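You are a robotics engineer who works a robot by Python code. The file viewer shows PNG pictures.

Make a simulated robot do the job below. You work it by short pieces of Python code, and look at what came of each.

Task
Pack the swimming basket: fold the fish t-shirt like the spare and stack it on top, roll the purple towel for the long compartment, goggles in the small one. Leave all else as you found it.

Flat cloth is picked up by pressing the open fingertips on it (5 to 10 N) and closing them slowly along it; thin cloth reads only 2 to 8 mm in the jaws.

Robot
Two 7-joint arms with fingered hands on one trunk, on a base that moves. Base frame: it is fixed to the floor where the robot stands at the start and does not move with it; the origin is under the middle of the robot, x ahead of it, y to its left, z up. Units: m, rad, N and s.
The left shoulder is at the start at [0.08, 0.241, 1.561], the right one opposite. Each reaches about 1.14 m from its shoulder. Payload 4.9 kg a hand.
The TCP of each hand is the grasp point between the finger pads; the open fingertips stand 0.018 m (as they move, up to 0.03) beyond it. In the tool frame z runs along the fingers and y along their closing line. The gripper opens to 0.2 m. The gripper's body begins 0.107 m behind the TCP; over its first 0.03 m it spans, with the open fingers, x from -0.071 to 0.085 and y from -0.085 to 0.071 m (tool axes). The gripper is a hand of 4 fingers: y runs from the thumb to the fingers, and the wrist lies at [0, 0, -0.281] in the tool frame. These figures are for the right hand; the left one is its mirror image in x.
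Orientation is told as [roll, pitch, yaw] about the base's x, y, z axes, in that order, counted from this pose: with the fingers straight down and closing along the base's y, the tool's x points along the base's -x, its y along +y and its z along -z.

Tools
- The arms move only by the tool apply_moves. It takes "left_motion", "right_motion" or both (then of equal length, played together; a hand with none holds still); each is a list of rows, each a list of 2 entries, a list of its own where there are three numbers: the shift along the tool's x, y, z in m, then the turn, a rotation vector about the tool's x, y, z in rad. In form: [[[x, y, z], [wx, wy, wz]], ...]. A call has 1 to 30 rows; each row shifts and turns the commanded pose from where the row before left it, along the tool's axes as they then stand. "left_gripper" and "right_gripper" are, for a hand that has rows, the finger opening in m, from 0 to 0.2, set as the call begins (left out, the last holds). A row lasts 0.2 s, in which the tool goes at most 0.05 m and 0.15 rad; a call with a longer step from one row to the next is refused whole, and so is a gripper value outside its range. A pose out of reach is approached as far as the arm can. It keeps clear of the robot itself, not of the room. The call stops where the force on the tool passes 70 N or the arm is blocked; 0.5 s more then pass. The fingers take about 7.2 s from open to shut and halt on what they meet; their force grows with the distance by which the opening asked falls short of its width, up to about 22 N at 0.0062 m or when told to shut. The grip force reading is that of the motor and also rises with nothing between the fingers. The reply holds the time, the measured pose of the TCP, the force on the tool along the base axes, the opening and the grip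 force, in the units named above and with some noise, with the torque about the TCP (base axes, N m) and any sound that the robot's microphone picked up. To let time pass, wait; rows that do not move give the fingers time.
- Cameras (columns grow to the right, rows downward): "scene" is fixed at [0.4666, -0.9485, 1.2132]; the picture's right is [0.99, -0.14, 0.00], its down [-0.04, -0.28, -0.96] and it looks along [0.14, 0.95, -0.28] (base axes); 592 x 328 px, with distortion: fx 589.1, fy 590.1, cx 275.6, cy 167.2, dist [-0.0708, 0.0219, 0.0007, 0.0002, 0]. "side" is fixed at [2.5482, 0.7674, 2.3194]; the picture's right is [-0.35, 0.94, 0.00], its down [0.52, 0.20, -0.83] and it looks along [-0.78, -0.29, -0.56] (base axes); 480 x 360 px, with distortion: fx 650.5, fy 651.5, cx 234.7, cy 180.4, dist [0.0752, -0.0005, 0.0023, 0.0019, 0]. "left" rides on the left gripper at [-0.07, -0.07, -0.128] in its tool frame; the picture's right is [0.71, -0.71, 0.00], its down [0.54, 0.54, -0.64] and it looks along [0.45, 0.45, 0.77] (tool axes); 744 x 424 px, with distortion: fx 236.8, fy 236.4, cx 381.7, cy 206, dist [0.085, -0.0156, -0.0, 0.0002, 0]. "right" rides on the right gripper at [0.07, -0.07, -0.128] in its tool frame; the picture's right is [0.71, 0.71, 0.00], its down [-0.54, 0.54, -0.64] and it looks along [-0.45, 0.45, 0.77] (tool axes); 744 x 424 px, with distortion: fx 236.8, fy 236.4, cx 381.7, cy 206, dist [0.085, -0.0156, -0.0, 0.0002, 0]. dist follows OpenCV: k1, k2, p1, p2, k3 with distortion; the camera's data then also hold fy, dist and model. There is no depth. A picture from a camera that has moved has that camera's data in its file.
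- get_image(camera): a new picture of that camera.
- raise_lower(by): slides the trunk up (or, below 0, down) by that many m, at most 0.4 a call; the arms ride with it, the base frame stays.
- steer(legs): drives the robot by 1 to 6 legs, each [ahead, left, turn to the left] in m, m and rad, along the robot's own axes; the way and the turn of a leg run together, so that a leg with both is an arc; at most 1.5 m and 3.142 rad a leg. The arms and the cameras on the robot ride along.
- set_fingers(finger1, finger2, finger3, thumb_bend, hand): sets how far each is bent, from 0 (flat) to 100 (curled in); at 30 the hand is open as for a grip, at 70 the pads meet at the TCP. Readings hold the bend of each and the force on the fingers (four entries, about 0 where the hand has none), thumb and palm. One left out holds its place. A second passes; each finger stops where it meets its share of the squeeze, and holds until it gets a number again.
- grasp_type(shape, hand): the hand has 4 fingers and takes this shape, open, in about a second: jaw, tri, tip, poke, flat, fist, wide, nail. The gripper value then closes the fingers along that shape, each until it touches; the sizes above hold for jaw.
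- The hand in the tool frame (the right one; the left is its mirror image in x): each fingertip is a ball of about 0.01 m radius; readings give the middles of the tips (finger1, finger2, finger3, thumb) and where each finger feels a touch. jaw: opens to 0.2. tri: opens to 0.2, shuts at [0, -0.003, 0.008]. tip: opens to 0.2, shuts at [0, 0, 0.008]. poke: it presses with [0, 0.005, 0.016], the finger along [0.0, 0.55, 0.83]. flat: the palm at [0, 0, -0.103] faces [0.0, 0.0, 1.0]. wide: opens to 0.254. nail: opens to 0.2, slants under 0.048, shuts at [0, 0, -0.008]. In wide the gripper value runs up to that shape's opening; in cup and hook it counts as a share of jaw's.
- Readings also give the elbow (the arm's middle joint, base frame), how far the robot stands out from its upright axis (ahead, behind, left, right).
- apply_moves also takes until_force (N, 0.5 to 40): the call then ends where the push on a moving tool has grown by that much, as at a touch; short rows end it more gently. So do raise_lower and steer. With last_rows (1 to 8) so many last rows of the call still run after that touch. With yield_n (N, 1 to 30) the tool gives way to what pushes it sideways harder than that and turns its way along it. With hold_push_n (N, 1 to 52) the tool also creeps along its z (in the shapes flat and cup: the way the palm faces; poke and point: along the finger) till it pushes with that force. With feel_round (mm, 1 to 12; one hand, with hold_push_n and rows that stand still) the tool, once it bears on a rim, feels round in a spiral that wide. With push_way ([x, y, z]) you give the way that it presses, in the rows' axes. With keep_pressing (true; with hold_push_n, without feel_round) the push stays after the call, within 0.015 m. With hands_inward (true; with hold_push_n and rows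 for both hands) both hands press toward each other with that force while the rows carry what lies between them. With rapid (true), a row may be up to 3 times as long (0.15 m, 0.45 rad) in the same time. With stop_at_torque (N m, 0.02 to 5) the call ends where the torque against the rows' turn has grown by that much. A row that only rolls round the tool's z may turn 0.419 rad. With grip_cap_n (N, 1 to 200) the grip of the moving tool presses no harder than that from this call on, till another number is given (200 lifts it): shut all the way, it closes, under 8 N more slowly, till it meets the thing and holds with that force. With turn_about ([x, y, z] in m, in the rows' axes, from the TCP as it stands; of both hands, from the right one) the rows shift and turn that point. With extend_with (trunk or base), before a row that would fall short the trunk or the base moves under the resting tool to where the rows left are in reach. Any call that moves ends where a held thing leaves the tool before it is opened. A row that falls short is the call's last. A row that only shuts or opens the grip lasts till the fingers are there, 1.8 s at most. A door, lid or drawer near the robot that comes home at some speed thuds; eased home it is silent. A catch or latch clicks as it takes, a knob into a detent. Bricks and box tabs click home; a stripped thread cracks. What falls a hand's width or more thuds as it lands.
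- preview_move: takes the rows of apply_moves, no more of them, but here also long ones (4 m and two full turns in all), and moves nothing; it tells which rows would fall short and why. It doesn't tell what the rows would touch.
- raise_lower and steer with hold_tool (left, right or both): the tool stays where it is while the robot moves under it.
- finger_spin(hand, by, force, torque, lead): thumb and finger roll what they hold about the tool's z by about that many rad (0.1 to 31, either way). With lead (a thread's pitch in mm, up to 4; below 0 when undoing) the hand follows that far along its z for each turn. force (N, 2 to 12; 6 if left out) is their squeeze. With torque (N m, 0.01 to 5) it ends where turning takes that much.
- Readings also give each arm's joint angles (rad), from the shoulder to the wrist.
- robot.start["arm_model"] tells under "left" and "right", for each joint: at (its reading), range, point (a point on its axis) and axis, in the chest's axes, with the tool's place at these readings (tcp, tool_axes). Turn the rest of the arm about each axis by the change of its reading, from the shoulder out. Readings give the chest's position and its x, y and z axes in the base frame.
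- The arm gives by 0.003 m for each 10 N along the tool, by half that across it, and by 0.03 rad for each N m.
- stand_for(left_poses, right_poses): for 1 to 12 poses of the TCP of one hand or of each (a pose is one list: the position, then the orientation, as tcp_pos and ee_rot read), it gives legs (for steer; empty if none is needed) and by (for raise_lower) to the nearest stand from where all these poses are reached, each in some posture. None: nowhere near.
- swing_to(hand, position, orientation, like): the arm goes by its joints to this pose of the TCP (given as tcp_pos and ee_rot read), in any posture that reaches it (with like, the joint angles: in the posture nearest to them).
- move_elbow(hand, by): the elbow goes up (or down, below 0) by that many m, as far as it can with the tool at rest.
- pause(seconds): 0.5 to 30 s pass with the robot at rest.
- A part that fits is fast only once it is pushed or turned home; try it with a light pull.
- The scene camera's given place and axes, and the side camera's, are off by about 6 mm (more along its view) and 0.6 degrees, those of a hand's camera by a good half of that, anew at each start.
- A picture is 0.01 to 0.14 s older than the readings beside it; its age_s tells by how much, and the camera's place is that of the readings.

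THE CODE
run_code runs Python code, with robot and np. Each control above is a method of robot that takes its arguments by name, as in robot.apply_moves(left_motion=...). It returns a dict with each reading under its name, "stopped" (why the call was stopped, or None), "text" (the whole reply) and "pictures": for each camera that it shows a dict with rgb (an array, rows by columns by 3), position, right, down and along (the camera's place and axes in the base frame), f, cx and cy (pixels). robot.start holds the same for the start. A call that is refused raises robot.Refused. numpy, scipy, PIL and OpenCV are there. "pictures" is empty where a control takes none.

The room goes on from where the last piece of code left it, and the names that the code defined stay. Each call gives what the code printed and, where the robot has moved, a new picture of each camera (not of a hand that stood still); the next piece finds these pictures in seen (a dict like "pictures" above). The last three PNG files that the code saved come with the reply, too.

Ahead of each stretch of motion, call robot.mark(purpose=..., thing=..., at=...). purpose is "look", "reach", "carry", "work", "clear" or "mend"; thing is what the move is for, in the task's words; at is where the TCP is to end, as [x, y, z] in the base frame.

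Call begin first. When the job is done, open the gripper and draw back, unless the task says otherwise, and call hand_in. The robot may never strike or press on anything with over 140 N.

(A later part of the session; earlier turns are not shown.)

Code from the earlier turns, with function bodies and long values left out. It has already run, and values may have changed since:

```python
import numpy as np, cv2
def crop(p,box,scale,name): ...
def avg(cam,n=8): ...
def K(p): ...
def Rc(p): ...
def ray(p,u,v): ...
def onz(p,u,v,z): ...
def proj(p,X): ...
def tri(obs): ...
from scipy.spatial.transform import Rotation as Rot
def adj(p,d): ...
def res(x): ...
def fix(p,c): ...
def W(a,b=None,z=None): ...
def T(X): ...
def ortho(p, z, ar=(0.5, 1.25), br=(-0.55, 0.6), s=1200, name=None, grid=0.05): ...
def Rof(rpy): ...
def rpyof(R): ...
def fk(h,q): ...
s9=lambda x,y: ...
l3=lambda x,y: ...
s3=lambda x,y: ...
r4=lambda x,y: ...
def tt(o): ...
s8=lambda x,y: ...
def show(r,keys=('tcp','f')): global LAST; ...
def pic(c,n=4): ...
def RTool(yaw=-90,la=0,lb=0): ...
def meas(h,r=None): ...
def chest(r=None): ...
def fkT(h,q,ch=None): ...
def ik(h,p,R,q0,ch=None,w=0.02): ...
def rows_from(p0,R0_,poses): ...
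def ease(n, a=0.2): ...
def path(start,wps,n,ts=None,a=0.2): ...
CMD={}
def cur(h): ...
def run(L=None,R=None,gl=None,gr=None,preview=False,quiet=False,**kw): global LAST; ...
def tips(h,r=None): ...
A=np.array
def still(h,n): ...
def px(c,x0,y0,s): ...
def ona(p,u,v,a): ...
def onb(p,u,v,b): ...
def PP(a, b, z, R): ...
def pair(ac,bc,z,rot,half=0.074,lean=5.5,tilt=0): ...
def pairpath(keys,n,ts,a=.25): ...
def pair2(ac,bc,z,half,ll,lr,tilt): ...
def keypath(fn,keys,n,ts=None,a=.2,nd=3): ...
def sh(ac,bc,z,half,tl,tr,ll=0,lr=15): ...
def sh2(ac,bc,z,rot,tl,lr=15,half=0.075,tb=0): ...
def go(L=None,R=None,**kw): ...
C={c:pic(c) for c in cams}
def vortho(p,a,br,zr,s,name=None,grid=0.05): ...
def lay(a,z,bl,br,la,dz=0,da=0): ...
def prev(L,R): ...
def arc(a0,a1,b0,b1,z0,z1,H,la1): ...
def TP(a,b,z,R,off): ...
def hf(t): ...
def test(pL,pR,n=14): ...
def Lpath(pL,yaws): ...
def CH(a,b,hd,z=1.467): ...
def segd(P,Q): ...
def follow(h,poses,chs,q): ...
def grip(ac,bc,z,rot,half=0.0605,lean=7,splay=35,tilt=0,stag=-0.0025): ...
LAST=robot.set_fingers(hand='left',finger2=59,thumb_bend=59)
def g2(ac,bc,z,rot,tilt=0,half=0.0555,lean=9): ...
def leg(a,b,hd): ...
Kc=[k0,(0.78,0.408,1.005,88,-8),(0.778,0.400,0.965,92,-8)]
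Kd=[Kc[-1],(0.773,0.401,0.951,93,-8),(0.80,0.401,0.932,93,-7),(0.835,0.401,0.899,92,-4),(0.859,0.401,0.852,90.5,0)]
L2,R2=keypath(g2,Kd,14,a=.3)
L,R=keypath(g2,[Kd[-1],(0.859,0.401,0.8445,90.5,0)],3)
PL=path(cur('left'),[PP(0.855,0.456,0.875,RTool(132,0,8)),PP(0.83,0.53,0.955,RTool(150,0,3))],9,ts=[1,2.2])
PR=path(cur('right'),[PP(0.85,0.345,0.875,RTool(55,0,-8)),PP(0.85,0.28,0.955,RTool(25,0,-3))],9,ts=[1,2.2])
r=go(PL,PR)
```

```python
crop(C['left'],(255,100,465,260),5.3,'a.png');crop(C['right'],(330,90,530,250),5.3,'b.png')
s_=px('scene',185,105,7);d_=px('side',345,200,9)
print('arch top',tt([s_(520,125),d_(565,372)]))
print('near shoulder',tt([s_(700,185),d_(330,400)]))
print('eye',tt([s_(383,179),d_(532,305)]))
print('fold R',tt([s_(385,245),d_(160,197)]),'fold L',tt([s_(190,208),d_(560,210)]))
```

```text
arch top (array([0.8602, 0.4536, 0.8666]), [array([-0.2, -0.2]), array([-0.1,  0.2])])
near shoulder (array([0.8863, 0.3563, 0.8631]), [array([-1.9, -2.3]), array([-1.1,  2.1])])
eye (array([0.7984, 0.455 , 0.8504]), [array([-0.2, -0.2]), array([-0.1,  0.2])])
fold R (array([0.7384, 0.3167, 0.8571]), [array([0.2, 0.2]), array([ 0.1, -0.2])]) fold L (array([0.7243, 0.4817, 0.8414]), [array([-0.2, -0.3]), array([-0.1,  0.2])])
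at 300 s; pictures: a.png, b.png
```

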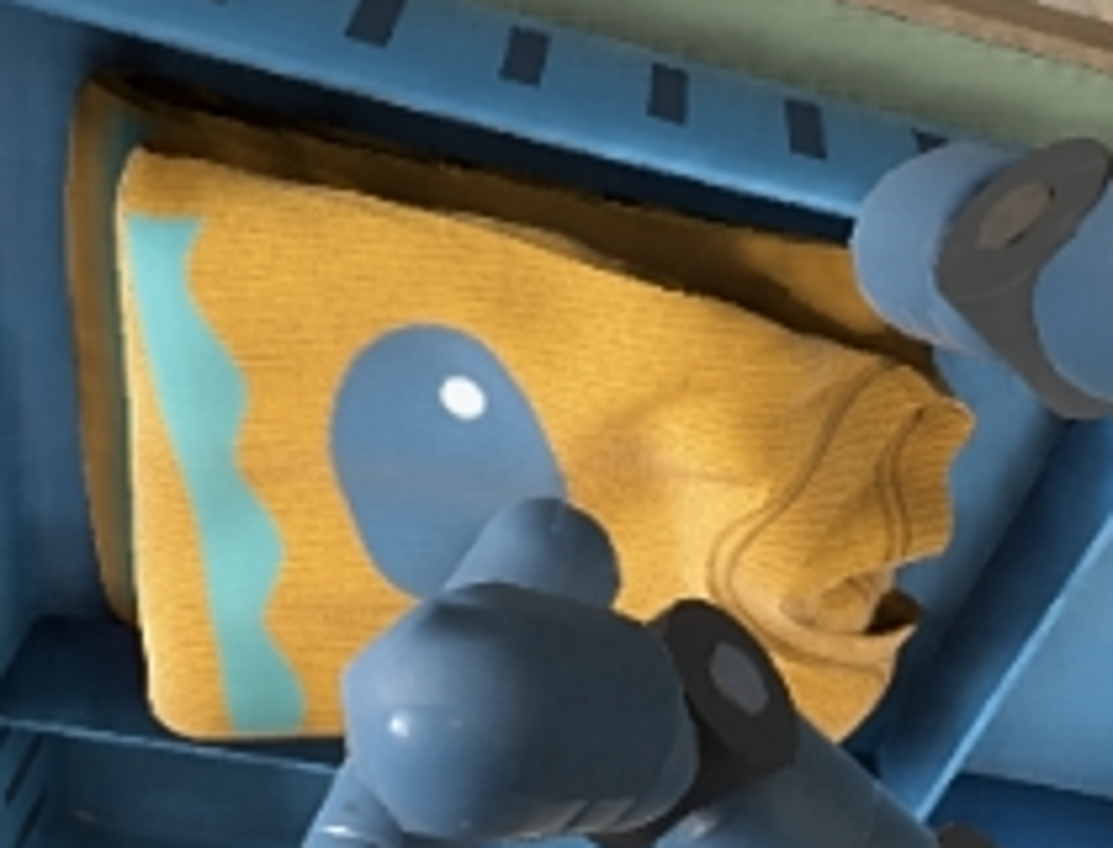

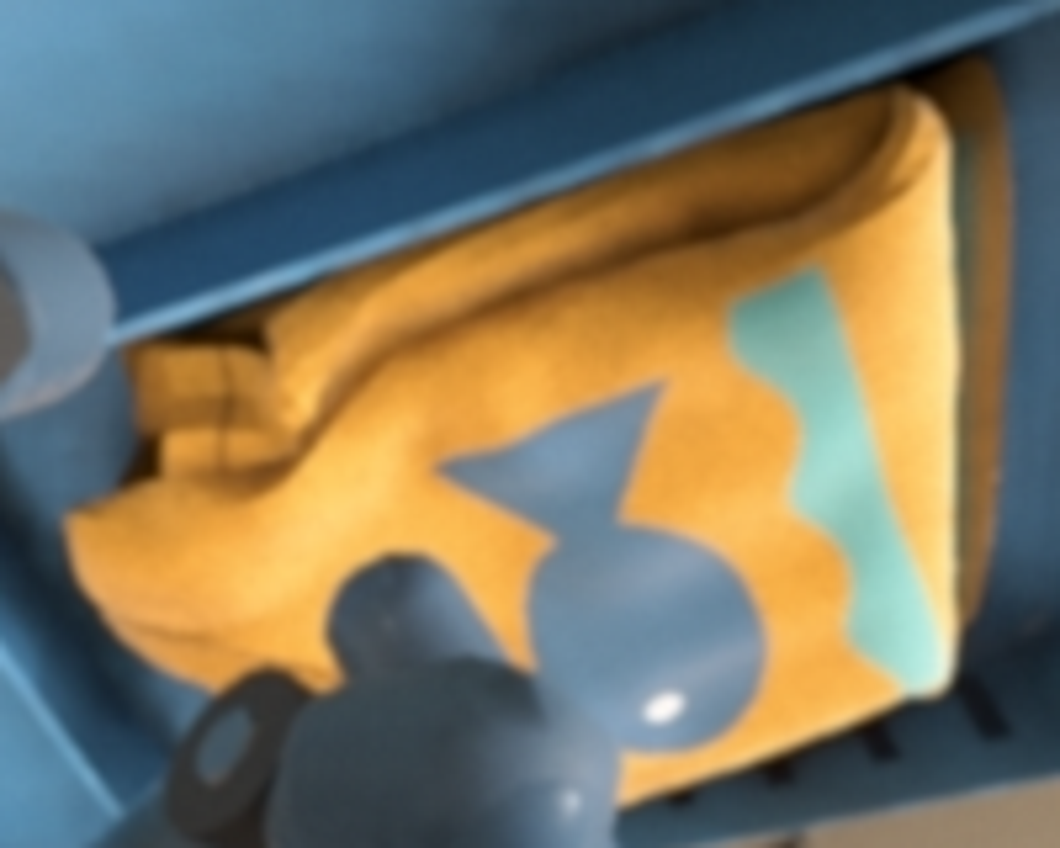

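```python
robot.mark(purpose='work',thing='folded fish t-shirt (pat flat)',at=list(W(0.885,0.405,0.855)))
Rp=RTool(180,3,0)
PL=path(cur('left'),[PP(0.852,0.42,0.90,RTool(176,2,0)),PP(0.858,0.402,0.868,Rp),PP(0.868,0.402,0.850,Rp),PP(0.888,0.402,0.8455,Rp)],14,ts=[1.2,1.7,2.2,2.8])
PR=path(cur('right'),[PP(0.84,0.12,0.97,RTool(0,0,0))],8);PR+=[PR[-1]]*6
run(PL,PR,preview=True)
r=go(PL,PR);print(tips('left')[[0,1,3]])
r=robot.set_fingers(hand='left',thumb_bend=56,finger2=60);show(r)
r=go(path(cur('left'),[PP(0.888,0.402,0.875,Rp),PP(0.85,0.36,0.97,RTool(200,0,0))],8),None)
for c in ['scene','left','side']: C[c]=pic(c,4)
crop(C['scene'],(185,105,345,180),7,'a.png');crop(C['side'],(345,200,445,300),9,'b.png');ortho(C['left'],0.85,(0.66,0.98),(0.26,0.56),2800,'c.png',0.02)
```

```text
left_motion 14 max step 0.027 0.096
right_motion 14 max step 0.025 0.069
every row is in reach
left fingertips at the last pose, as now bent (base frame): [[0.577, 0.623, 0.871], [0.718, 0.643, 0.845], [0.688, 0.661, 0.912], [0.696, 0.709, 0.844]]
right fingertips at the last pose, as now bent (base frame): [[0.623, 0.341, 0.988], [0.747, 0.41, 0.97], [0.731, 0.378, 1.035], [0.769, 0.347, 0.97]]
t 303.8 stopped None
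left T [0.8889 0.4018 0.8547] rpyT [ -0.2  -3.2 179.9] F [-0.8  0.6  3.1] w 0.1326 gf 0.0 ff [0.1, 0.1, 0.1, 0.0, 0.0, 0.1]
right T [0.8399 0.1194 0.978 ] rpyT [ 0.1  0.1 -0.1] F [-0.6  1.3 -0.1] w 0.1319 gf 0.0 ff [0.1, 0.0, 0.0, 0.0, 0.0, 0.1]
["left joints allow a turn about the tool's z of: [2.269, -4.363]", "right joints allow a turn about the tool's z of: [3.665, -2.618]"]
[[0.748  0.4019 0.873 ]
 [0.8879 0.3753 0.8466]
 [0.8883 0.4428 0.8473]]
t 304.7 stopped None
left T [0.8893 0.4016 0.8546] rpyT [ -0.1  -3.1 179.9] F [0.  0.  2.4] w 0.133 gf 0.0 ff [0.1, 0.1, 0.0, 0.0, 0.1, 0.0]
right T [0.8399 0.1194 0.9781] rpyT [ 0.1  0.1 -0.1] F [-0.7  1.4 -0.2] w 0.1319 gf 0.0 ff [0.1, 0.0, 0.1, 0.0, 0.0, 0.0]
t 305.8 stopped stopped in row 4 (left hand): the held thing left the tool; the commanded pose is now the measured one
left T [0.8832 0.3962 0.9182] rpyT [  -0.1   -1.8 -173.4] F [ 0.7 -1.2 -2.1] w 0.1338 gf 0.1 ff [0.0, 0.1, 0.1, 0.1, 0.0, 0.0]
right T [0.8398 0.1193 0.9783] rpyT [ 0.1  0.1 -0.1] F [ 0.2  1.1 -0.1] w 0.1319 gf 0.1 ff [0.0, 0.0, 0.1, 0.1, 0.0, 0.0]
["left joints allow a turn about the tool's z of: [2.443, -4.189]", 'stopped in row 4 (left hand): the held thing left the tool; the commanded pose is now the measured one']
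t 307.2 stopped None
left T [0.8501 0.3604 0.9779] rpyT [   0.1    0.  -160. ] F [ 0.5  0.2 -1.6] w 0.1338 gf 0.1 ff [0.1, 0.0, 0.0, 0.1, 0.0, 0.0]
right T [0.84   0.1196 0.978 ] rpyT [ 0.1  0.1 -0.1] F [0.9 1.4 0.2] w 0.1319 gf 0.1 ff [0.0, 0.0, 0.1, 0.0, 0.0, 0.1]
["left joints allow a turn about the tool's z of: [2.793, -3.491]"]
at 307 s; pictures: scene, right, left, side, a.png, b.png, c.png
```

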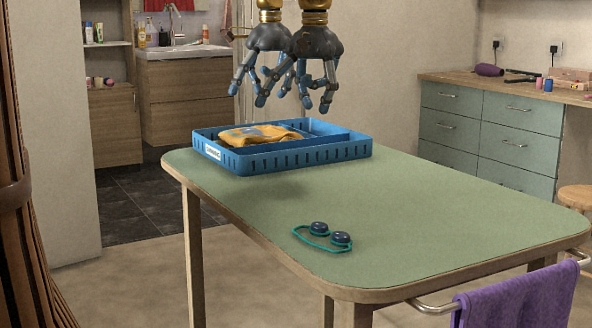

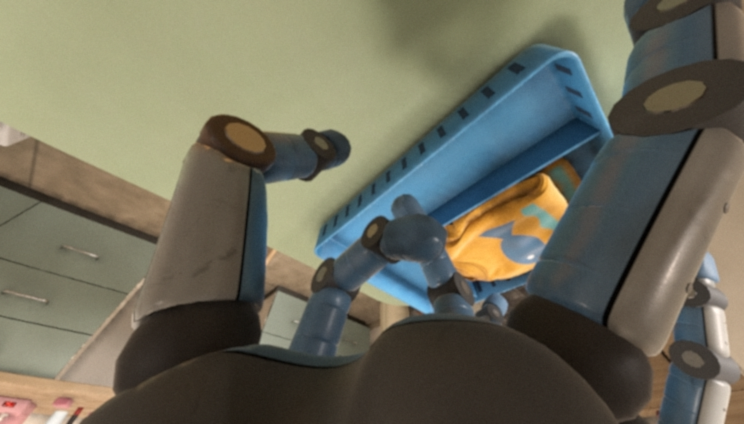

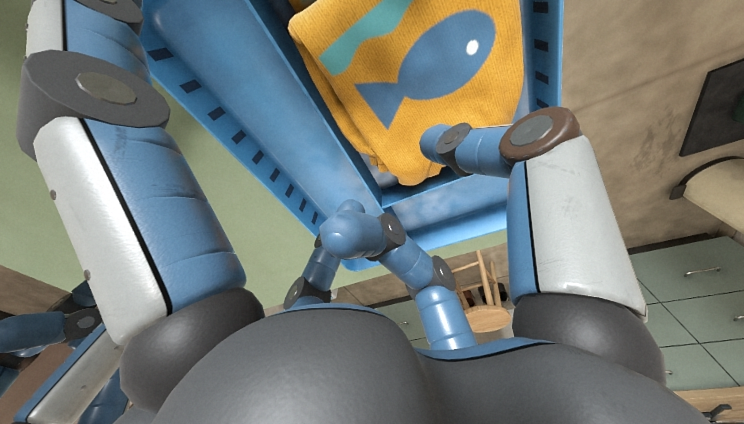

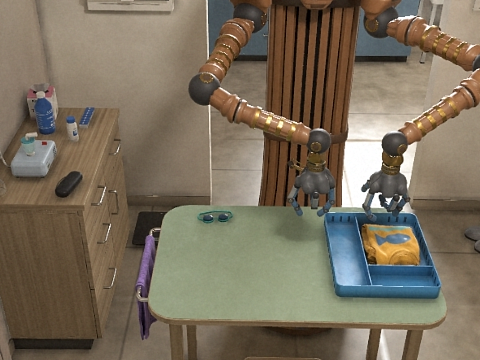

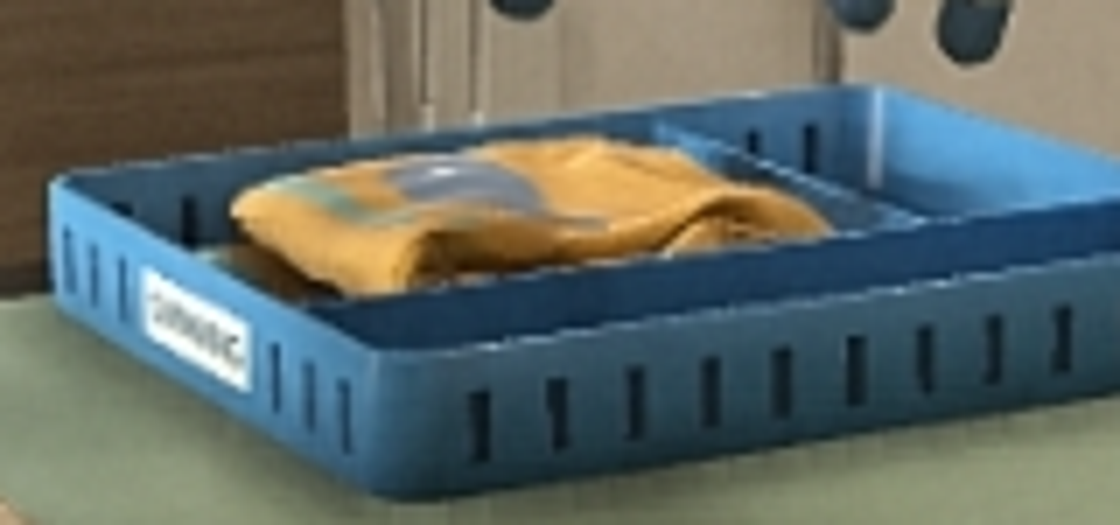

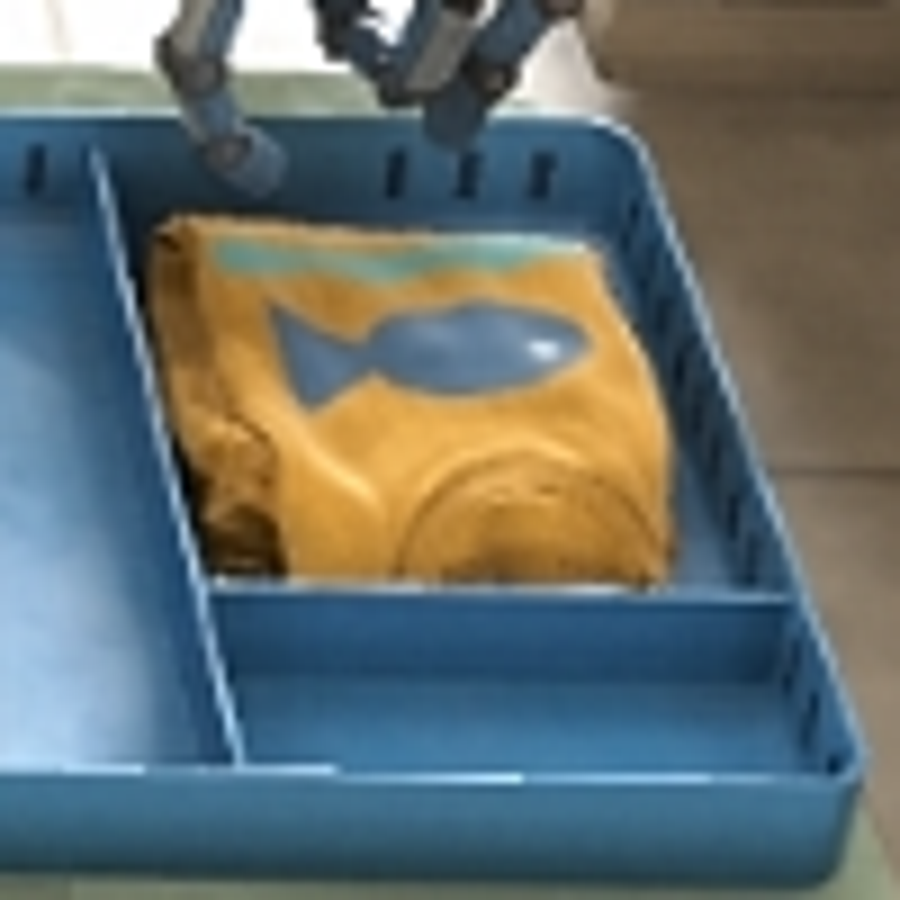

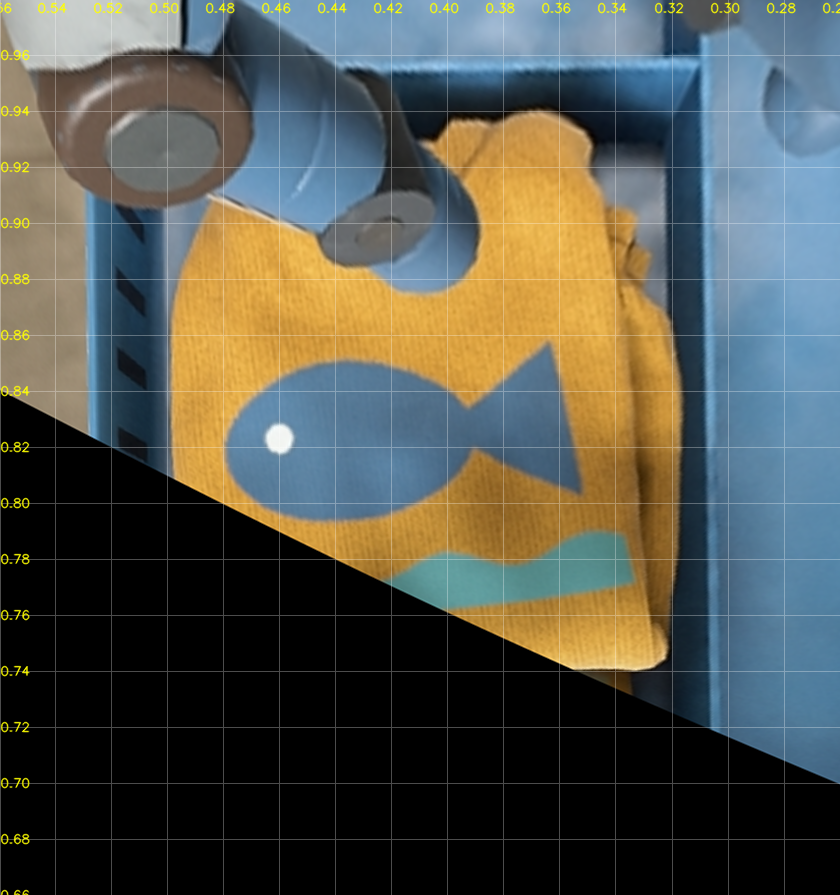

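```python
robot.mark(purpose='mend',thing='folded fish t-shirt (centre it on the spare)',at=list(W(0.785,0.408,0.854)))
Rp=RTool(180,12,0)
PL=path(cur('left'),[PP(0.822,0.405,0.885,RTool(183,11,0)),PP(0.819,0.407,0.8445,Rp),PP(0.786,0.407,0.8445,Rp),PP(0.785,0.407,0.865,Rp),PP(0.78,0.39,0.96,RTool(195,5,0))],22,ts=[0.9,1.7,2.7,3.1,4.0],a=.12)
r=go(PL,None)
for c in ['scene','left','side','right']: C[c]=pic(c,4)
crop(C['scene'],(185,105,345,180),7,'a.png');crop(C['side'],(345,200,445,300),9,'b.png');ortho(C['left'],0.85,(0.66,0.98),(0.26,0.56),2800,'c.png',0.02)
```

```text
t 311.8 stopped None
left T [0.7802 0.3903 0.9681] rpyT [  -1.3   -4.7 -165.2] F [ 0.7 -2.3 -1.6] w 0.1338 gf 0.0 ff [0.0, 0.0, 0.0, 0.0, 0.0, 0.0]
right T [0.8401 0.1193 0.9778] rpyT [ 0.1  0.1 -0.1] F [1.5 1.4 0.3] w 0.1319 gf 0.0 ff [0.1, 0.0, 0.0, 0.0, 0.1, 0.0]
["left joints allow a turn about the tool's z of: [2.793, -3.316]"]
at 312 s; pictures: scene, left, side, a.png, b.png, c.png
```

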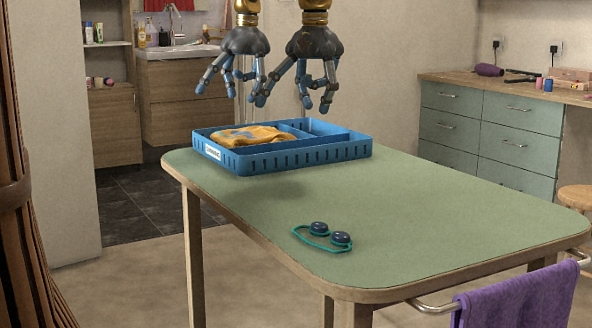

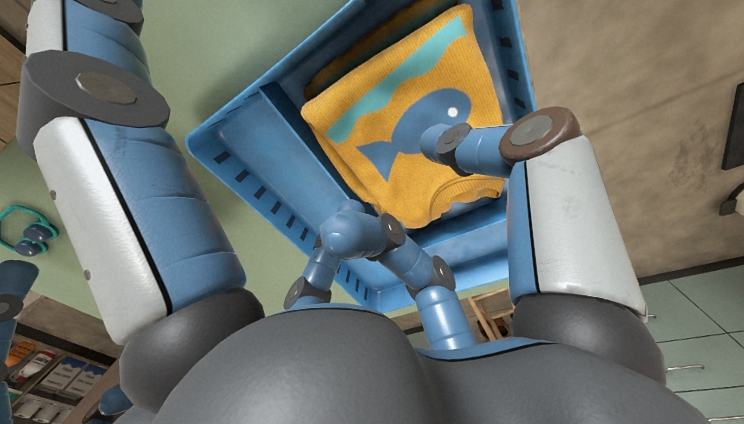

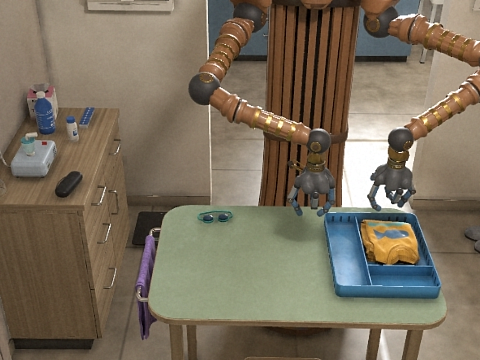

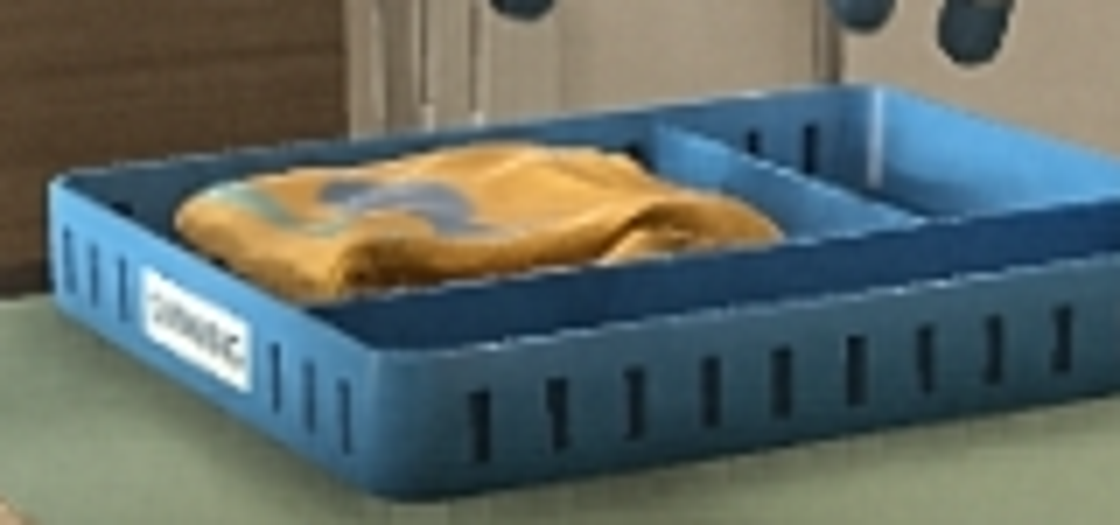

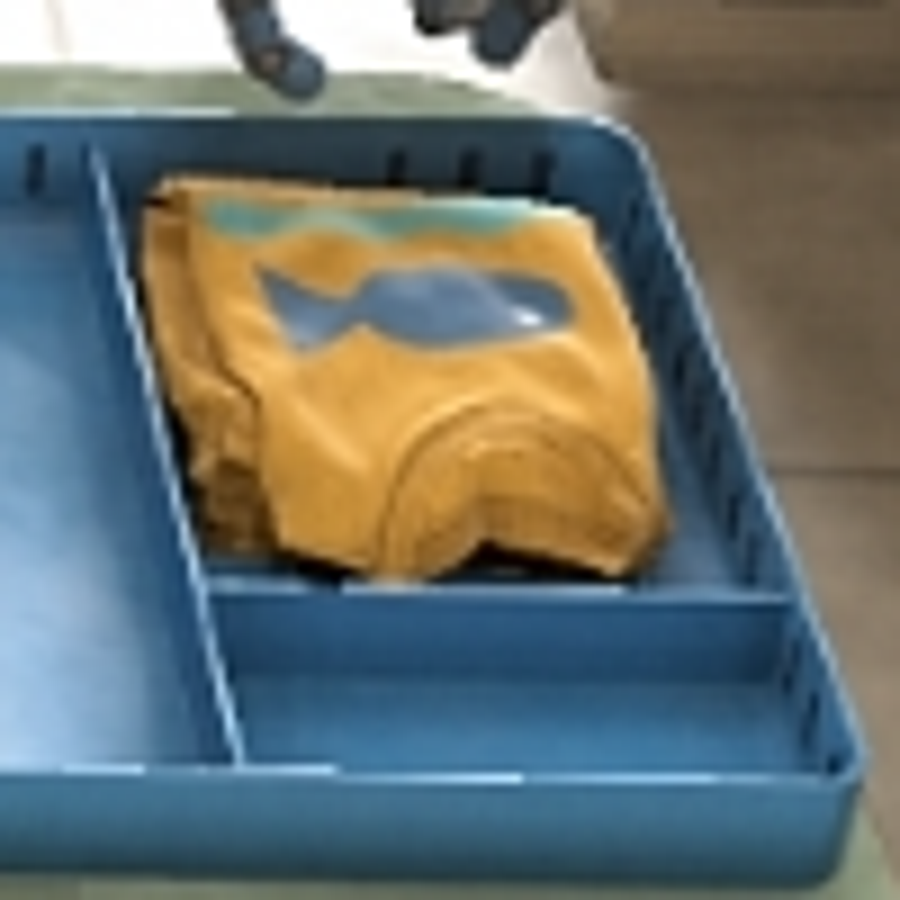

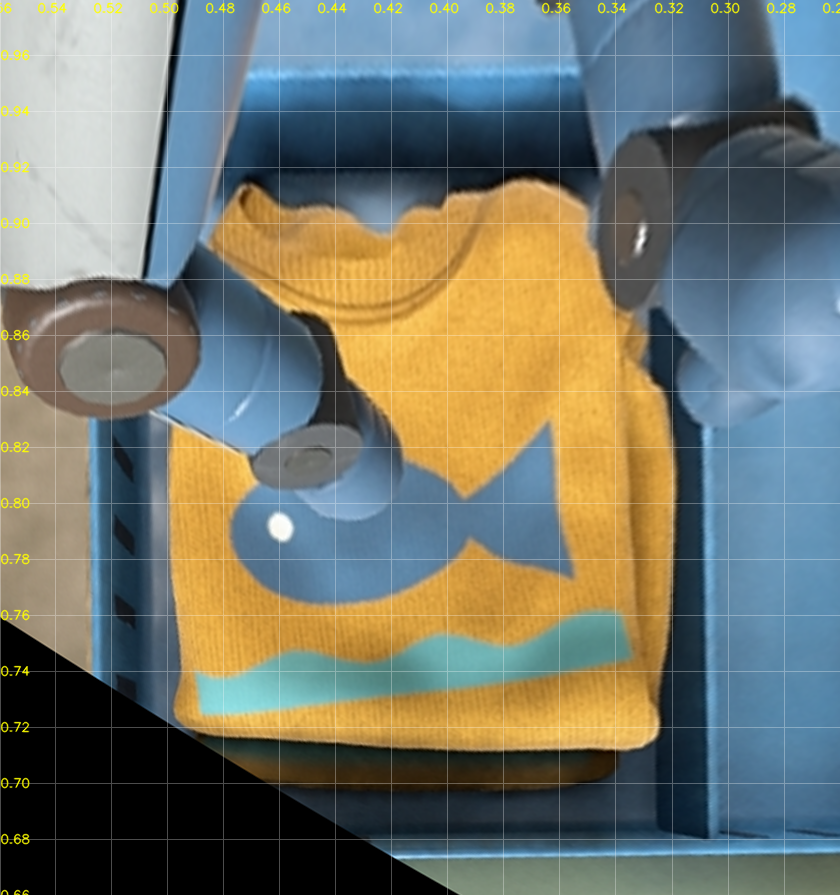

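```python
for c in ['scene','side']: C[c]=pic(c,8)
crop(C['scene'],(390,230,592,328),5.5,'a.png');crop(C['side'],(110,215,200,345),7.5,'b.png');crop(C['side'],(0,70,130,260),5,'c.png')
print(T(A(list(LAST['robot x, y, heading'][:2])+[0])),LAST['chest position'],LAST['left_bend'],LAST['right_bend'])
```

```text
[0.2153 0.1359 0.    ] [0.1648, 0.2031, 1.4709] [0.0, 60.0, 100.0, 56.0] [6.0, 64.0, 100.0, 57.0]
at 312 s; pictures: a.png, b.png, c.png
```

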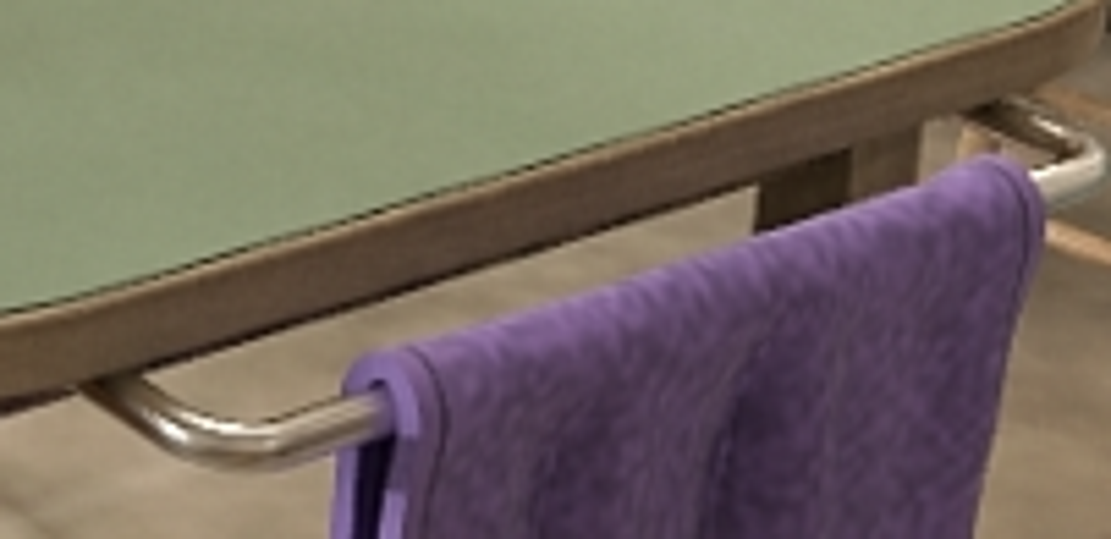

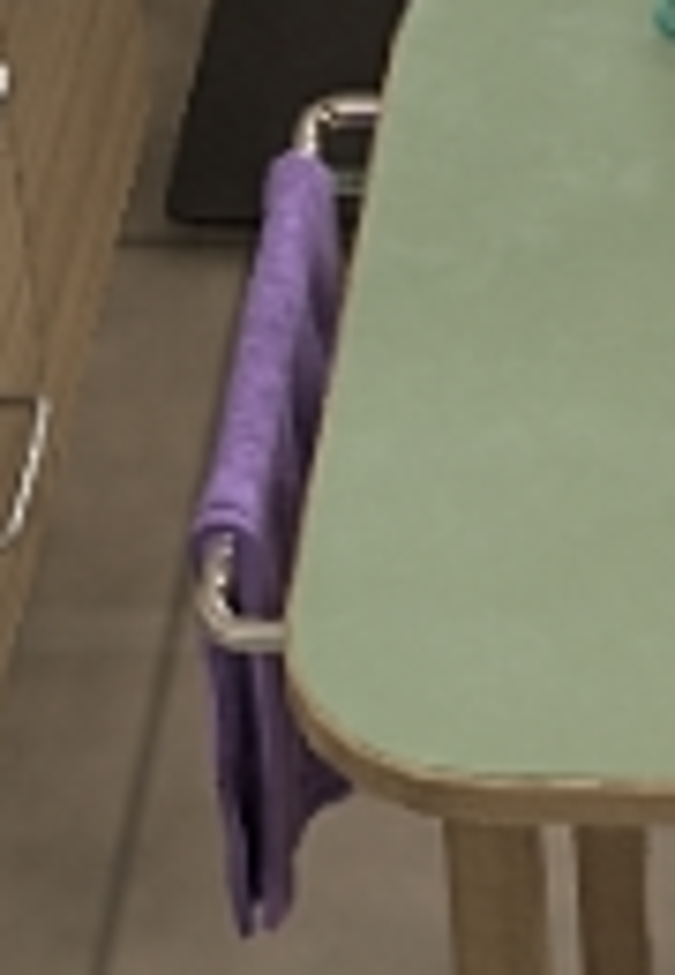

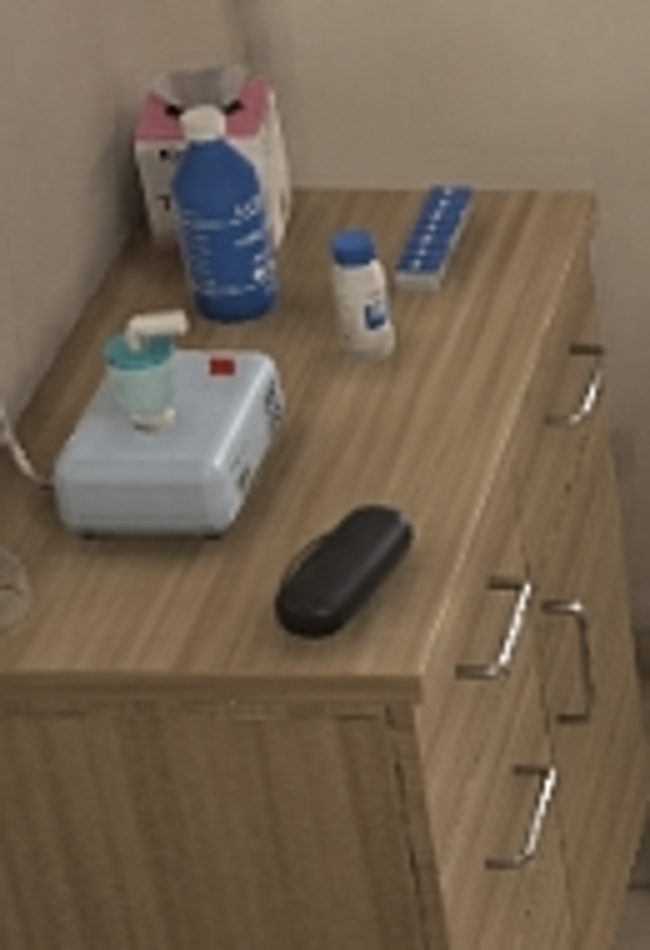

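```python
def tw(bc,z,lb=0,ac=0.875,half=0.088,lean=2):
    X=Rot.from_euler('x',-lb,degrees=True).as_matrix()
    return PP(ac+half,bc,z,X@RTool(0,lean)),PP(ac-half,bc,z,X@RTool(0,-lean))
for (a0,b0,hd,z) in [(0.24,-0.17,-35,1.33),(0.25,-0.2,-30,1.30),(0.25,-0.17,-42,1.30)]:
    ch=CH(a0,b0,hd,z);qL=A([0.8,1.44,-2.04,1.38,1.65,-1.13,2.6]);qR=A([-0.17,1.3,-1.84,1.24,1.3,-1.16,-0.6]);print(a0,b0,hd,z)
    for key in [(-0.3,0.9,0),(-0.472,0.78,-15),(-0.472,0.775,-30),(-0.4,0.92,0),(-0.2,0.82,10),(-0.2,1.05,0),(0.1,0.83,10),(0.1,0.83,0)]:
        l,r_=tw(*key);qL,eL=ik('left',*l,qL,ch);qR,eR=ik('right',*r_,qR,ch)
        a=fkT('left',qL,ch)[2];b=fkT('right',qR,ch)[2]
        print('  ',key,'L',qL.round(2),round(eL,3),'R',qR.round(2),round(eR,3),'elb',a[3].round(2),b[3].round(2),'d',segd(a[[0,3,5]],b[[0,3,5]]).round(3))
```

```text
0.24 -0.17 -35 1.33
   (-0.3, 0.9, 0) L [ 0.88  1.67 -2.    1.73  1.65 -1.14  2.98] 0.0 R [ 0.    1.47 -1.79  1.66  1.42 -1.35 -0.49] 0.0 elb [0.88 0.07 1.36] [ 0.55 -0.63  1.28] d 0.192
   (-0.472, 0.78, -15) L [ 0.27  1.41 -2.05  0.97  1.69 -1.35  2.9 ] 0.0 R [ 0.37  1.26 -1.84  1.5   1.48 -1.12 -1.03] 0.0 elb [ 0.84 -0.2   1.24] [ 0.43 -0.74  1.18] d 0.186
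   (-0.472, 0.775, -30) L [-0.05  1.29 -2.06  0.4   1.71 -1.61  2.68] 0.001 R [ 0.44  1.13 -1.74  1.38  1.67 -1.14 -1.32] 0.0 elb [ 0.75 -0.31  1.19] [ 0.4  -0.74  1.13] d 0.166
   (-0.4, 0.92, 0) L [ 0.75  1.27 -1.52  1.56  1.31 -1.62  2.98] 0.001 R [ 0.19  1.46 -1.74  1.71  1.41 -1.4  -0.64] 0.0 elb [0.87 0.   1.2 ] [ 0.5  -0.7   1.28] d 0.19
   (-0.2, 0.82, 10) L [ 1.31  1.13 -1.73  1.81  1.22 -1.39  2.71] 0.0 R [-0.32  1.35 -1.82  1.42  1.29 -1.44 -0.37] 0.0 elb [0.77 0.21 1.14] [ 0.59 -0.5   1.22] d 0.172
   (-0.2, 1.05, 0) L [ 1.18  1.46 -1.47  1.91  1.54 -1.71  2.91] 0.0 R [-0.17  1.56 -1.54  1.63  1.53 -1.59 -0.39] 0.0 elb [0.84 0.19 1.29] [ 0.58 -0.57  1.33] d 0.185
   (0.1, 0.83, 10) L [ 1.82  1.26 -1.8   1.8   1.38 -1.36  2.18] 0.0 R [-1.17  1.33 -1.65  0.37  1.43 -1.44 -0.61] 0.003 elb [0.62 0.36 1.18] [ 0.51 -0.15  1.22] d 0.107
   (0.1, 0.83, 0) L [ 1.75  1.3  -1.84  1.84  1.26 -1.43  2.34] 0.0 R [-0.92  1.31 -1.63  0.77  1.4  -1.33 -0.46] 0.0 elb [0.66 0.35 1.2 ] [ 0.56 -0.24  1.22] d 0.126
0.25 -0.2 -30 1.3
   (-0.3, 0.9, 0) L [ 0.84  1.68 -1.93  1.76  1.66 -1.2   2.96] 0.0 R [ 0.06  1.51 -1.76  1.76  1.44 -1.38 -0.38] 0.0 elb [0.87 0.07 1.34] [ 0.59 -0.66  1.27] d 0.19
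   (-0.472, 0.78, -15) L [ 0.24  1.45 -2.01  1.06  1.66 -1.39  2.93] 0.0 R [ 0.48  1.31 -1.86  1.67  1.46 -1.12 -0.88] 0.0 elb [ 0.85 -0.19  1.23] [ 0.46 -0.79  1.17] d 0.187
   (-0.472, 0.775, -30) L [-0.02  1.37 -2.05  0.64  1.68 -1.62  2.78] 0.0 R [ 0.58  1.17 -1.78  1.57  1.64 -1.1  -1.17] 0.0 elb [ 0.79 -0.29  1.19] [ 0.41 -0.79  1.12] d 0.175
   (-0.4, 0.92, 0) L [ 0.69  1.3  -1.5   1.6   1.34 -1.66  2.98] 0.001 R [ 0.26  1.53 -1.74  1.82  1.46 -1.4  -0.51] 0.0 elb [0.87 0.   1.19] [ 0.54 -0.73  1.28] d 0.19
   (-0.2, 0.82, 10) L [ 1.25  1.15 -1.68  1.84  1.25 -1.44  2.7 ] 0.0 R [-0.27  1.41 -1.83  1.51  1.34 -1.46 -0.26] 0.0 elb [0.77 0.21 1.12] [ 0.63 -0.52  1.22] d 0.17
   (-0.2, 1.05, 0) L [ 1.11  1.49 -1.43  1.91  1.58 -1.74  2.89] 0.0 R [-0.12  1.62 -1.54  1.68  1.59 -1.59 -0.29] 0.0 elb [0.83 0.18 1.27] [ 0.62 -0.58  1.32] d 0.184
   (0.1, 0.83, 10) L [ 1.75  1.27 -1.74  1.81  1.4  -1.42  2.17] 0.0 R [-1.1   1.37 -1.68  0.46  1.46 -1.48 -0.51] 0.002 elb [0.62 0.36 1.16] [ 0.54 -0.18  1.21] d 0.1
   (0.1, 0.83, 0) L [ 1.68  1.31 -1.78  1.85  1.29 -1.48  2.31] 0.0 R [-0.87  1.36 -1.65  0.83  1.44 -1.36 -0.37] 0.0 elb [0.65 0.35 1.18] [ 0.59 -0.26  1.2 ] d 0.12
0.25 -0.17 -42 1.3
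   (-0.3, 0.9, 0) L [ 0.97  1.92 -2.18  1.86  1.84 -0.92  2.98] 0.001 R [-0.12  1.5  -1.74  1.63  1.46 -1.38 -0.54] 0.0 elb [0.89 0.02 1.43] [ 0.53 -0.63  1.26] d 0.192
   (-0.472, 0.78, -15) L [ 0.4   1.62 -2.3   1.21  1.92 -1.19  2.98] 0.0 R [ 0.23  1.28 -1.78  1.47  1.51 -1.18 -1.07] 0.0 elb [ 0.88 -0.22  1.3 ] [ 0.42 -0.73  1.16] d 0.191
   (-0.472, 0.775, -30) L [ 0.2   1.51 -2.34  0.87  1.96 -1.47  2.89] 0.0 R [ 0.3   1.15 -1.68  1.35  1.69 -1.19 -1.33] 0.0 elb [ 0.83 -0.29  1.24] [ 0.39 -0.73  1.12] d 0.185
   (-0.4, 0.92, 0) L [ 0.75  1.95 -2.21  1.71  1.99 -0.93  2.98] 0.0 R [ 0.06  1.49 -1.7   1.66  1.46 -1.43 -0.69] 0.0 elb [ 0.89 -0.07  1.44] [ 0.48 -0.69  1.26] d 0.192
   (-0.2, 0.82, 10) L [ 1.16  1.88 -2.37  1.94  1.76 -0.57  2.81] 0.0 R [-0.43  1.39 -1.8   1.41  1.32 -1.47 -0.42] 0.0 elb [0.87 0.11 1.41] [ 0.57 -0.49  1.21] d 0.191
   (-0.2, 1.05, 0) L [ 1.29  2.14 -1.94  2.01  2.05 -1.05  2.77] 0.0 R [-0.29  1.59 -1.51  1.57  1.57 -1.61 -0.44] 0.0 elb [0.81 0.13 1.53] [ 0.56 -0.56  1.31] d 0.181
   (0.1, 0.83, 10) L [ 1.8   1.8  -2.24  1.88  1.83 -0.8   2.14] 0.0 R [-1.26  1.36 -1.65  0.38  1.44 -1.47 -0.63] 0.002 elb [0.71 0.33 1.38] [ 0.5  -0.14  1.21] d 0.151
   (0.1, 0.83, 0) L [ 1.68  1.86 -2.3   1.93  1.67 -0.82  2.39] 0.0 R [-1.02  1.35 -1.62  0.77  1.42 -1.36 -0.49] 0.0 elb [0.74 0.29 1.4 ] [ 0.55 -0.24  1.2 ] d 0.164
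at 312 s; pictures: none, as the robot has not moved
```

```python
d_=px('side',0,70,5)
for nm,p,z in [('dresser corner',(420,678),0.87),('neb front R',(232,532),0.87),('neb back R',(285,430),0.87),('small bottle',(370,355),0.87),('bottle',(238,312),0.87),('case',(340,590),0.88)]:
    print(nm,T(onz(*d_(*p),z)).round(3))
print('mouthpiece',ona(*d_(185,320),0.36).round(3),'small cap',ona(*d_(355,240),0.2).round(3),'bottle cap',ona(*d_(205,115),0.1).round(3))
def tw(bc,z,lb=0,ac=0.875,half=0.088,lean=2):
    X=Rot.from_euler('x',-lb,degrees=True).as_matrix()
    return PP(ac+half,bc,z,X@RTool(180,lean)),PP(ac-half,bc,z,X@RTool(0,-lean))
for (a0,b0,hd,z) in [(0.25,-0.25,-35,1.35),(0.25,-0.22,-42,1.34)]:
    ch=CH(a0,b0,hd,z);qL=A([0.8,1.44,-2.04,1.38,1.65,-1.13,-0.4]);qR=A([-0.17,1.3,-1.84,1.24,1.3,-1.16,-0.6]);print(a0,b0,hd,z)
    for key in [(-0.472,0.88,-25),(-0.472,0.765,-35),(-0.5,0.80,-35),(-0.4,0.92,-10),(-0.2,0.82,0),(-0.2,1.05,-10),(0.08,0.83,-10),(0.05,0.83,-25)]:
        l,r_=tw(*key);qL,eL=ik('left',*l,qL,ch);qR,eR=ik('right',*r_,qR,ch)
        a=fkT('left',qL,ch)[2];b=fkT('right',qR,ch)[2]
        print('  ',key,'L',qL.round(2),round(eL,3),'R',qR.round(2),round(eR,3),'elb',a[3].round(2),b[3].round(2),'d',segd(a[[0,3,5]],b[[0,3,5]]).round(3))
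```

```text
dresser corner [ 0.68  -0.725  0.87 ]
neb front R [ 0.485 -0.918  0.87 ]
neb back R [ 0.329 -0.915  0.87 ]
small bottle [ 0.203 -0.873  0.87 ]
bottle [ 0.13  -1.007  0.87 ]
case [ 0.579 -0.808  0.88 ]
mouthpiece [ 0.36  -0.969  0.994] small cap [ 0.2   -0.87   0.982] bottle cap [ 0.1   -1.014  1.049]
0.25 -0.25 -35 1.35
   (-0.472, 0.88, -25) L [ 0.38  1.56 -2.08  1.22  1.72 -1.53 -0.14] 0.0 R [ 0.38  1.25 -1.72  1.64  1.57 -1.16 -0.96] 0.0 elb [ 0.87 -0.24  1.33] [ 0.44 -0.82  1.2 ] d 0.191
   (-0.472, 0.765, -35) L [ 0.14  1.32 -2.16  0.75  1.68 -1.58 -0.29] 0.0 R [ 0.4   1.03 -1.73  1.39  1.64 -1.08 -1.29] 0.0 elb [ 0.81 -0.32  1.22] [ 0.41 -0.79  1.11] d 0.182
   (-0.5, 0.8, -35) L [ 0.1   1.35 -2.14  0.71  1.7  -1.63 -0.31] 0.0 R [ 0.44  1.07 -1.71  1.43  1.67 -1.12 -1.29] 0.0 elb [ 0.81 -0.34  1.23] [ 0.4  -0.81  1.13] d 0.18
   (-0.4, 0.92, -10) L [ 0.75  1.61 -1.95  1.63  1.61 -1.37 -0.1 ] 0.0 R [ 0.16  1.35 -1.7   1.72  1.41 -1.32 -0.61] 0.0 elb [ 0.9  -0.07  1.36] [ 0.51 -0.77  1.25] d 0.193
   (-0.2, 0.82, 0) L [ 1.22  1.55 -2.12  1.84  1.42 -1.06 -0.3 ] 0.0 R [-0.36  1.27 -1.75  1.39  1.27 -1.33 -0.37] 0.0 elb [0.83 0.13 1.32] [ 0.59 -0.56  1.21] d 0.185
   (-0.2, 1.05, -10) L [ 1.2   1.88 -1.86  1.96  1.75 -1.37 -0.28] 0.0 R [-0.22  1.46 -1.5   1.62  1.5  -1.47 -0.34] 0.0 elb [0.83 0.11 1.48] [ 0.6  -0.62  1.31] d 0.184
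   (0.08, 0.83, -10) L [ 1.56  1.68 -2.24  1.83  1.4  -1.06 -0.64] 0.0 R [-0.96  1.26 -1.56  0.73  1.41 -1.18 -0.49] 0.001 elb [0.73 0.25 1.37] [ 0.56 -0.31  1.21] d 0.161
   (0.05, 0.83, -25) L [ 1.35  1.67 -2.3   1.84  1.3  -1.25 -0.37] 0.0 R [-0.67  1.16 -1.54  1.08  1.36 -1.   -0.46] 0.0 elb [0.8  0.18 1.37] [ 0.58 -0.43  1.17] d 0.178
0.25 -0.22 -42 1.34
   (-0.472, 0.88, -25) L [ 0.5   1.58 -2.09  1.27  1.74 -1.52 -0.1 ] 0.0 R [ 0.25  1.24 -1.66  1.52  1.62 -1.22 -1.08] 0.0 elb [ 0.89 -0.23  1.33] [ 0.41 -0.78  1.19] d 0.193
   (-0.472, 0.765, -35) L [ 0.28  1.35 -2.18  0.84  1.7  -1.58 -0.23] 0.0 R [ 0.25  1.03 -1.65  1.27  1.68 -1.15 -1.39] 0.0 elb [ 0.84 -0.31  1.22] [ 0.39 -0.75  1.11] d 0.185
   (-0.5, 0.8, -35) L [ 0.23  1.39 -2.15  0.8   1.73 -1.63 -0.25] 0.0 R [ 0.29  1.08 -1.63  1.3   1.71 -1.2  -1.39] 0.0 elb [ 0.83 -0.33  1.24] [ 0.38 -0.76  1.13] d 0.184
   (-0.4, 0.92, -10) L [ 0.87  1.64 -1.96  1.68  1.64 -1.36 -0.05] 0.0 R [ 0.07  1.35 -1.65  1.64  1.44 -1.35 -0.73] 0.0 elb [ 0.91 -0.07  1.36] [ 0.48 -0.73  1.24] d 0.194
   (-0.2, 0.82, 0) L [ 1.34  1.58 -2.13  1.9   1.42 -1.05 -0.25] 0.0 R [-0.42  1.27 -1.73  1.36  1.28 -1.35 -0.46] 0.0 elb [0.85 0.13 1.32] [ 0.56 -0.54  1.2 ] d 0.188
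   (-0.2, 1.05, -10) L [ 1.33  1.92 -1.85  2.01  1.78 -1.36 -0.24] 0.0 R [-0.29  1.46 -1.47  1.58  1.51 -1.5  -0.44] 0.0 elb [0.84 0.11 1.48] [ 0.56 -0.6   1.3 ] d 0.186
   (0.08, 0.83, -10) L [ 1.69  1.71 -2.25  1.9   1.4  -1.04 -0.6 ] 0.0 R [-0.99  1.26 -1.55  0.78  1.4  -1.2  -0.53] 0.0 elb [0.75 0.26 1.38] [ 0.54 -0.3   1.21] d 0.165
   (0.05, 0.83, -25) L [ 1.48  1.7  -2.31  1.91  1.3  -1.25 -0.33] 0.0 R [-0.72  1.16 -1.52  1.09  1.38 -1.03 -0.54] 0.0 elb [0.81 0.19 1.37] [ 0.55 -0.41  1.17] d 0.182
at 312 s; pictures: none, as the robot has not moved
```

```python
robot.mark(purpose='reach',thing='purple towel',at=list(W(0.787,-0.48,0.87)))
LAST=robot.set_fingers(hand='left',finger1=100,finger3=0,thumb_bend=62,finger2=58)
LAST=robot.set_fingers(hand='right',finger2=62,thumb_bend=58)
lg=leg(0.25,-0.22,-42);print(lg)
r=robot.steer(legs=[lg]);CMD.clear();show(r)
print(T(A(list(r['robot x, y, heading'][:2])+[0])),np.degrees(r['robot x, y, heading'][2])-19,r['left_bend'],r['right_bend'],T(r['right_elbow']))
l,r_=tw(-0.478,0.985,-33)
PL=path(cur('left'),[l],9);PR=path(cur('right'),[r_],9)
run(PL,PR,preview=True)
```

```text
[0.17567410961631968, -0.31885729969384896, -0.6534257279586958]
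t 317.3 stopped None
left T [ 0.8562 -0.3591  0.9675] rpyT [ -1.4  -4.8 158.6] F [-0.3 -1.6 -0.9] w 0.0612 gf 0.0 ff [0.0, 0.0, 0.0, 0.0, 0.0, 0.0]
right T [ 0.7423 -0.6115  0.9778] rpyT [  0.2   0.1 -36.7] F [0.5 2.7 0.1] w 0.1319 gf 0.1 ff [0.0, 0.0, 0.0, 0.0, 0.1, 0.1]
[ 0.2501 -0.223   0.    ] -41.0588751125367 [100.0, 57.0, 11.0, 62.0] [6.0, 62.0, 100.0, 57.0] [ 0.3979 -0.8224  1.3721]
left_motion 9 max step 0.023 0.091
right_motion 9 max step 0.019 0.117
every row is in reach
left fingertips at the last pose, as now bent (base frame): [[1.104, -0.163, 1.039], [1.078, -0.172, 0.962], [1.199, -0.1, 0.995], [1.058, -0.115, 1.001]]
right fingertips at the last pose, as now bent (base frame): [[0.769, -0.248, 0.996], [0.891, -0.171, 1.001], [0.884, -0.237, 1.039], [0.911, -0.229, 0.962]]
at 317 s; pictures: scene, right, left, side
```

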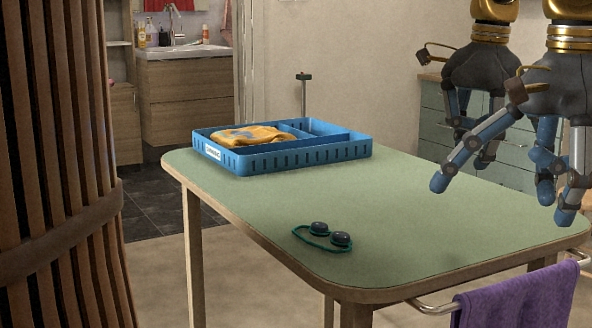

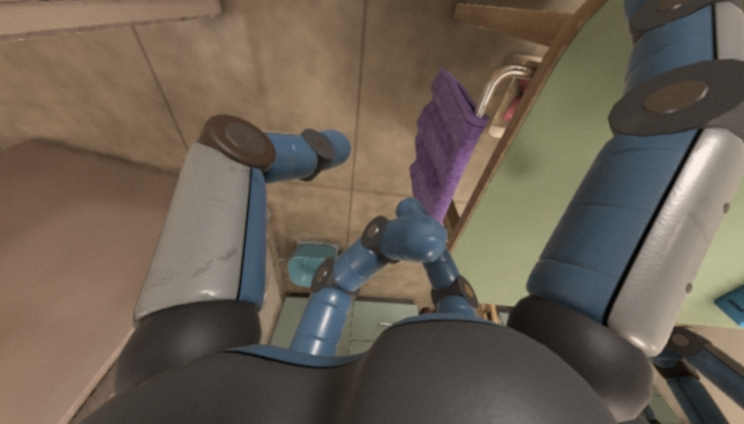

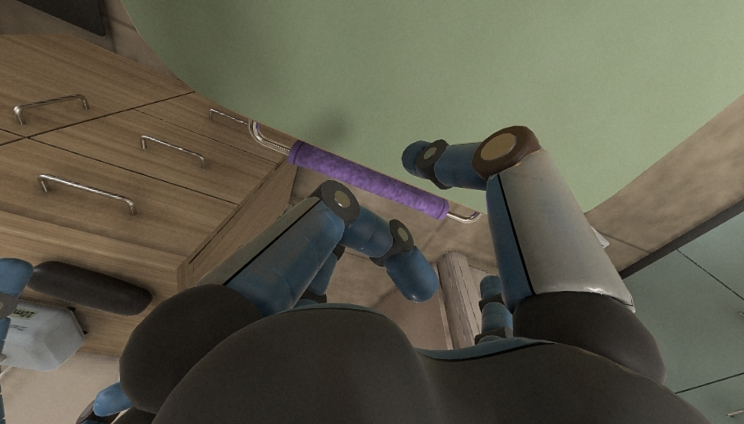

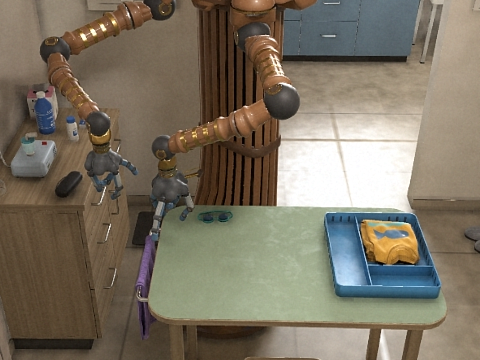

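```python
for c in ['scene','side','left','right']: C[c]=pic(c,6)
crop(C['left'],(235,100,505,240),4.3,'a.png');crop(C['right'],(390,30,590,260),4.3,'b.png')
```

```text
at 317 s; pictures: a.png, b.png
```

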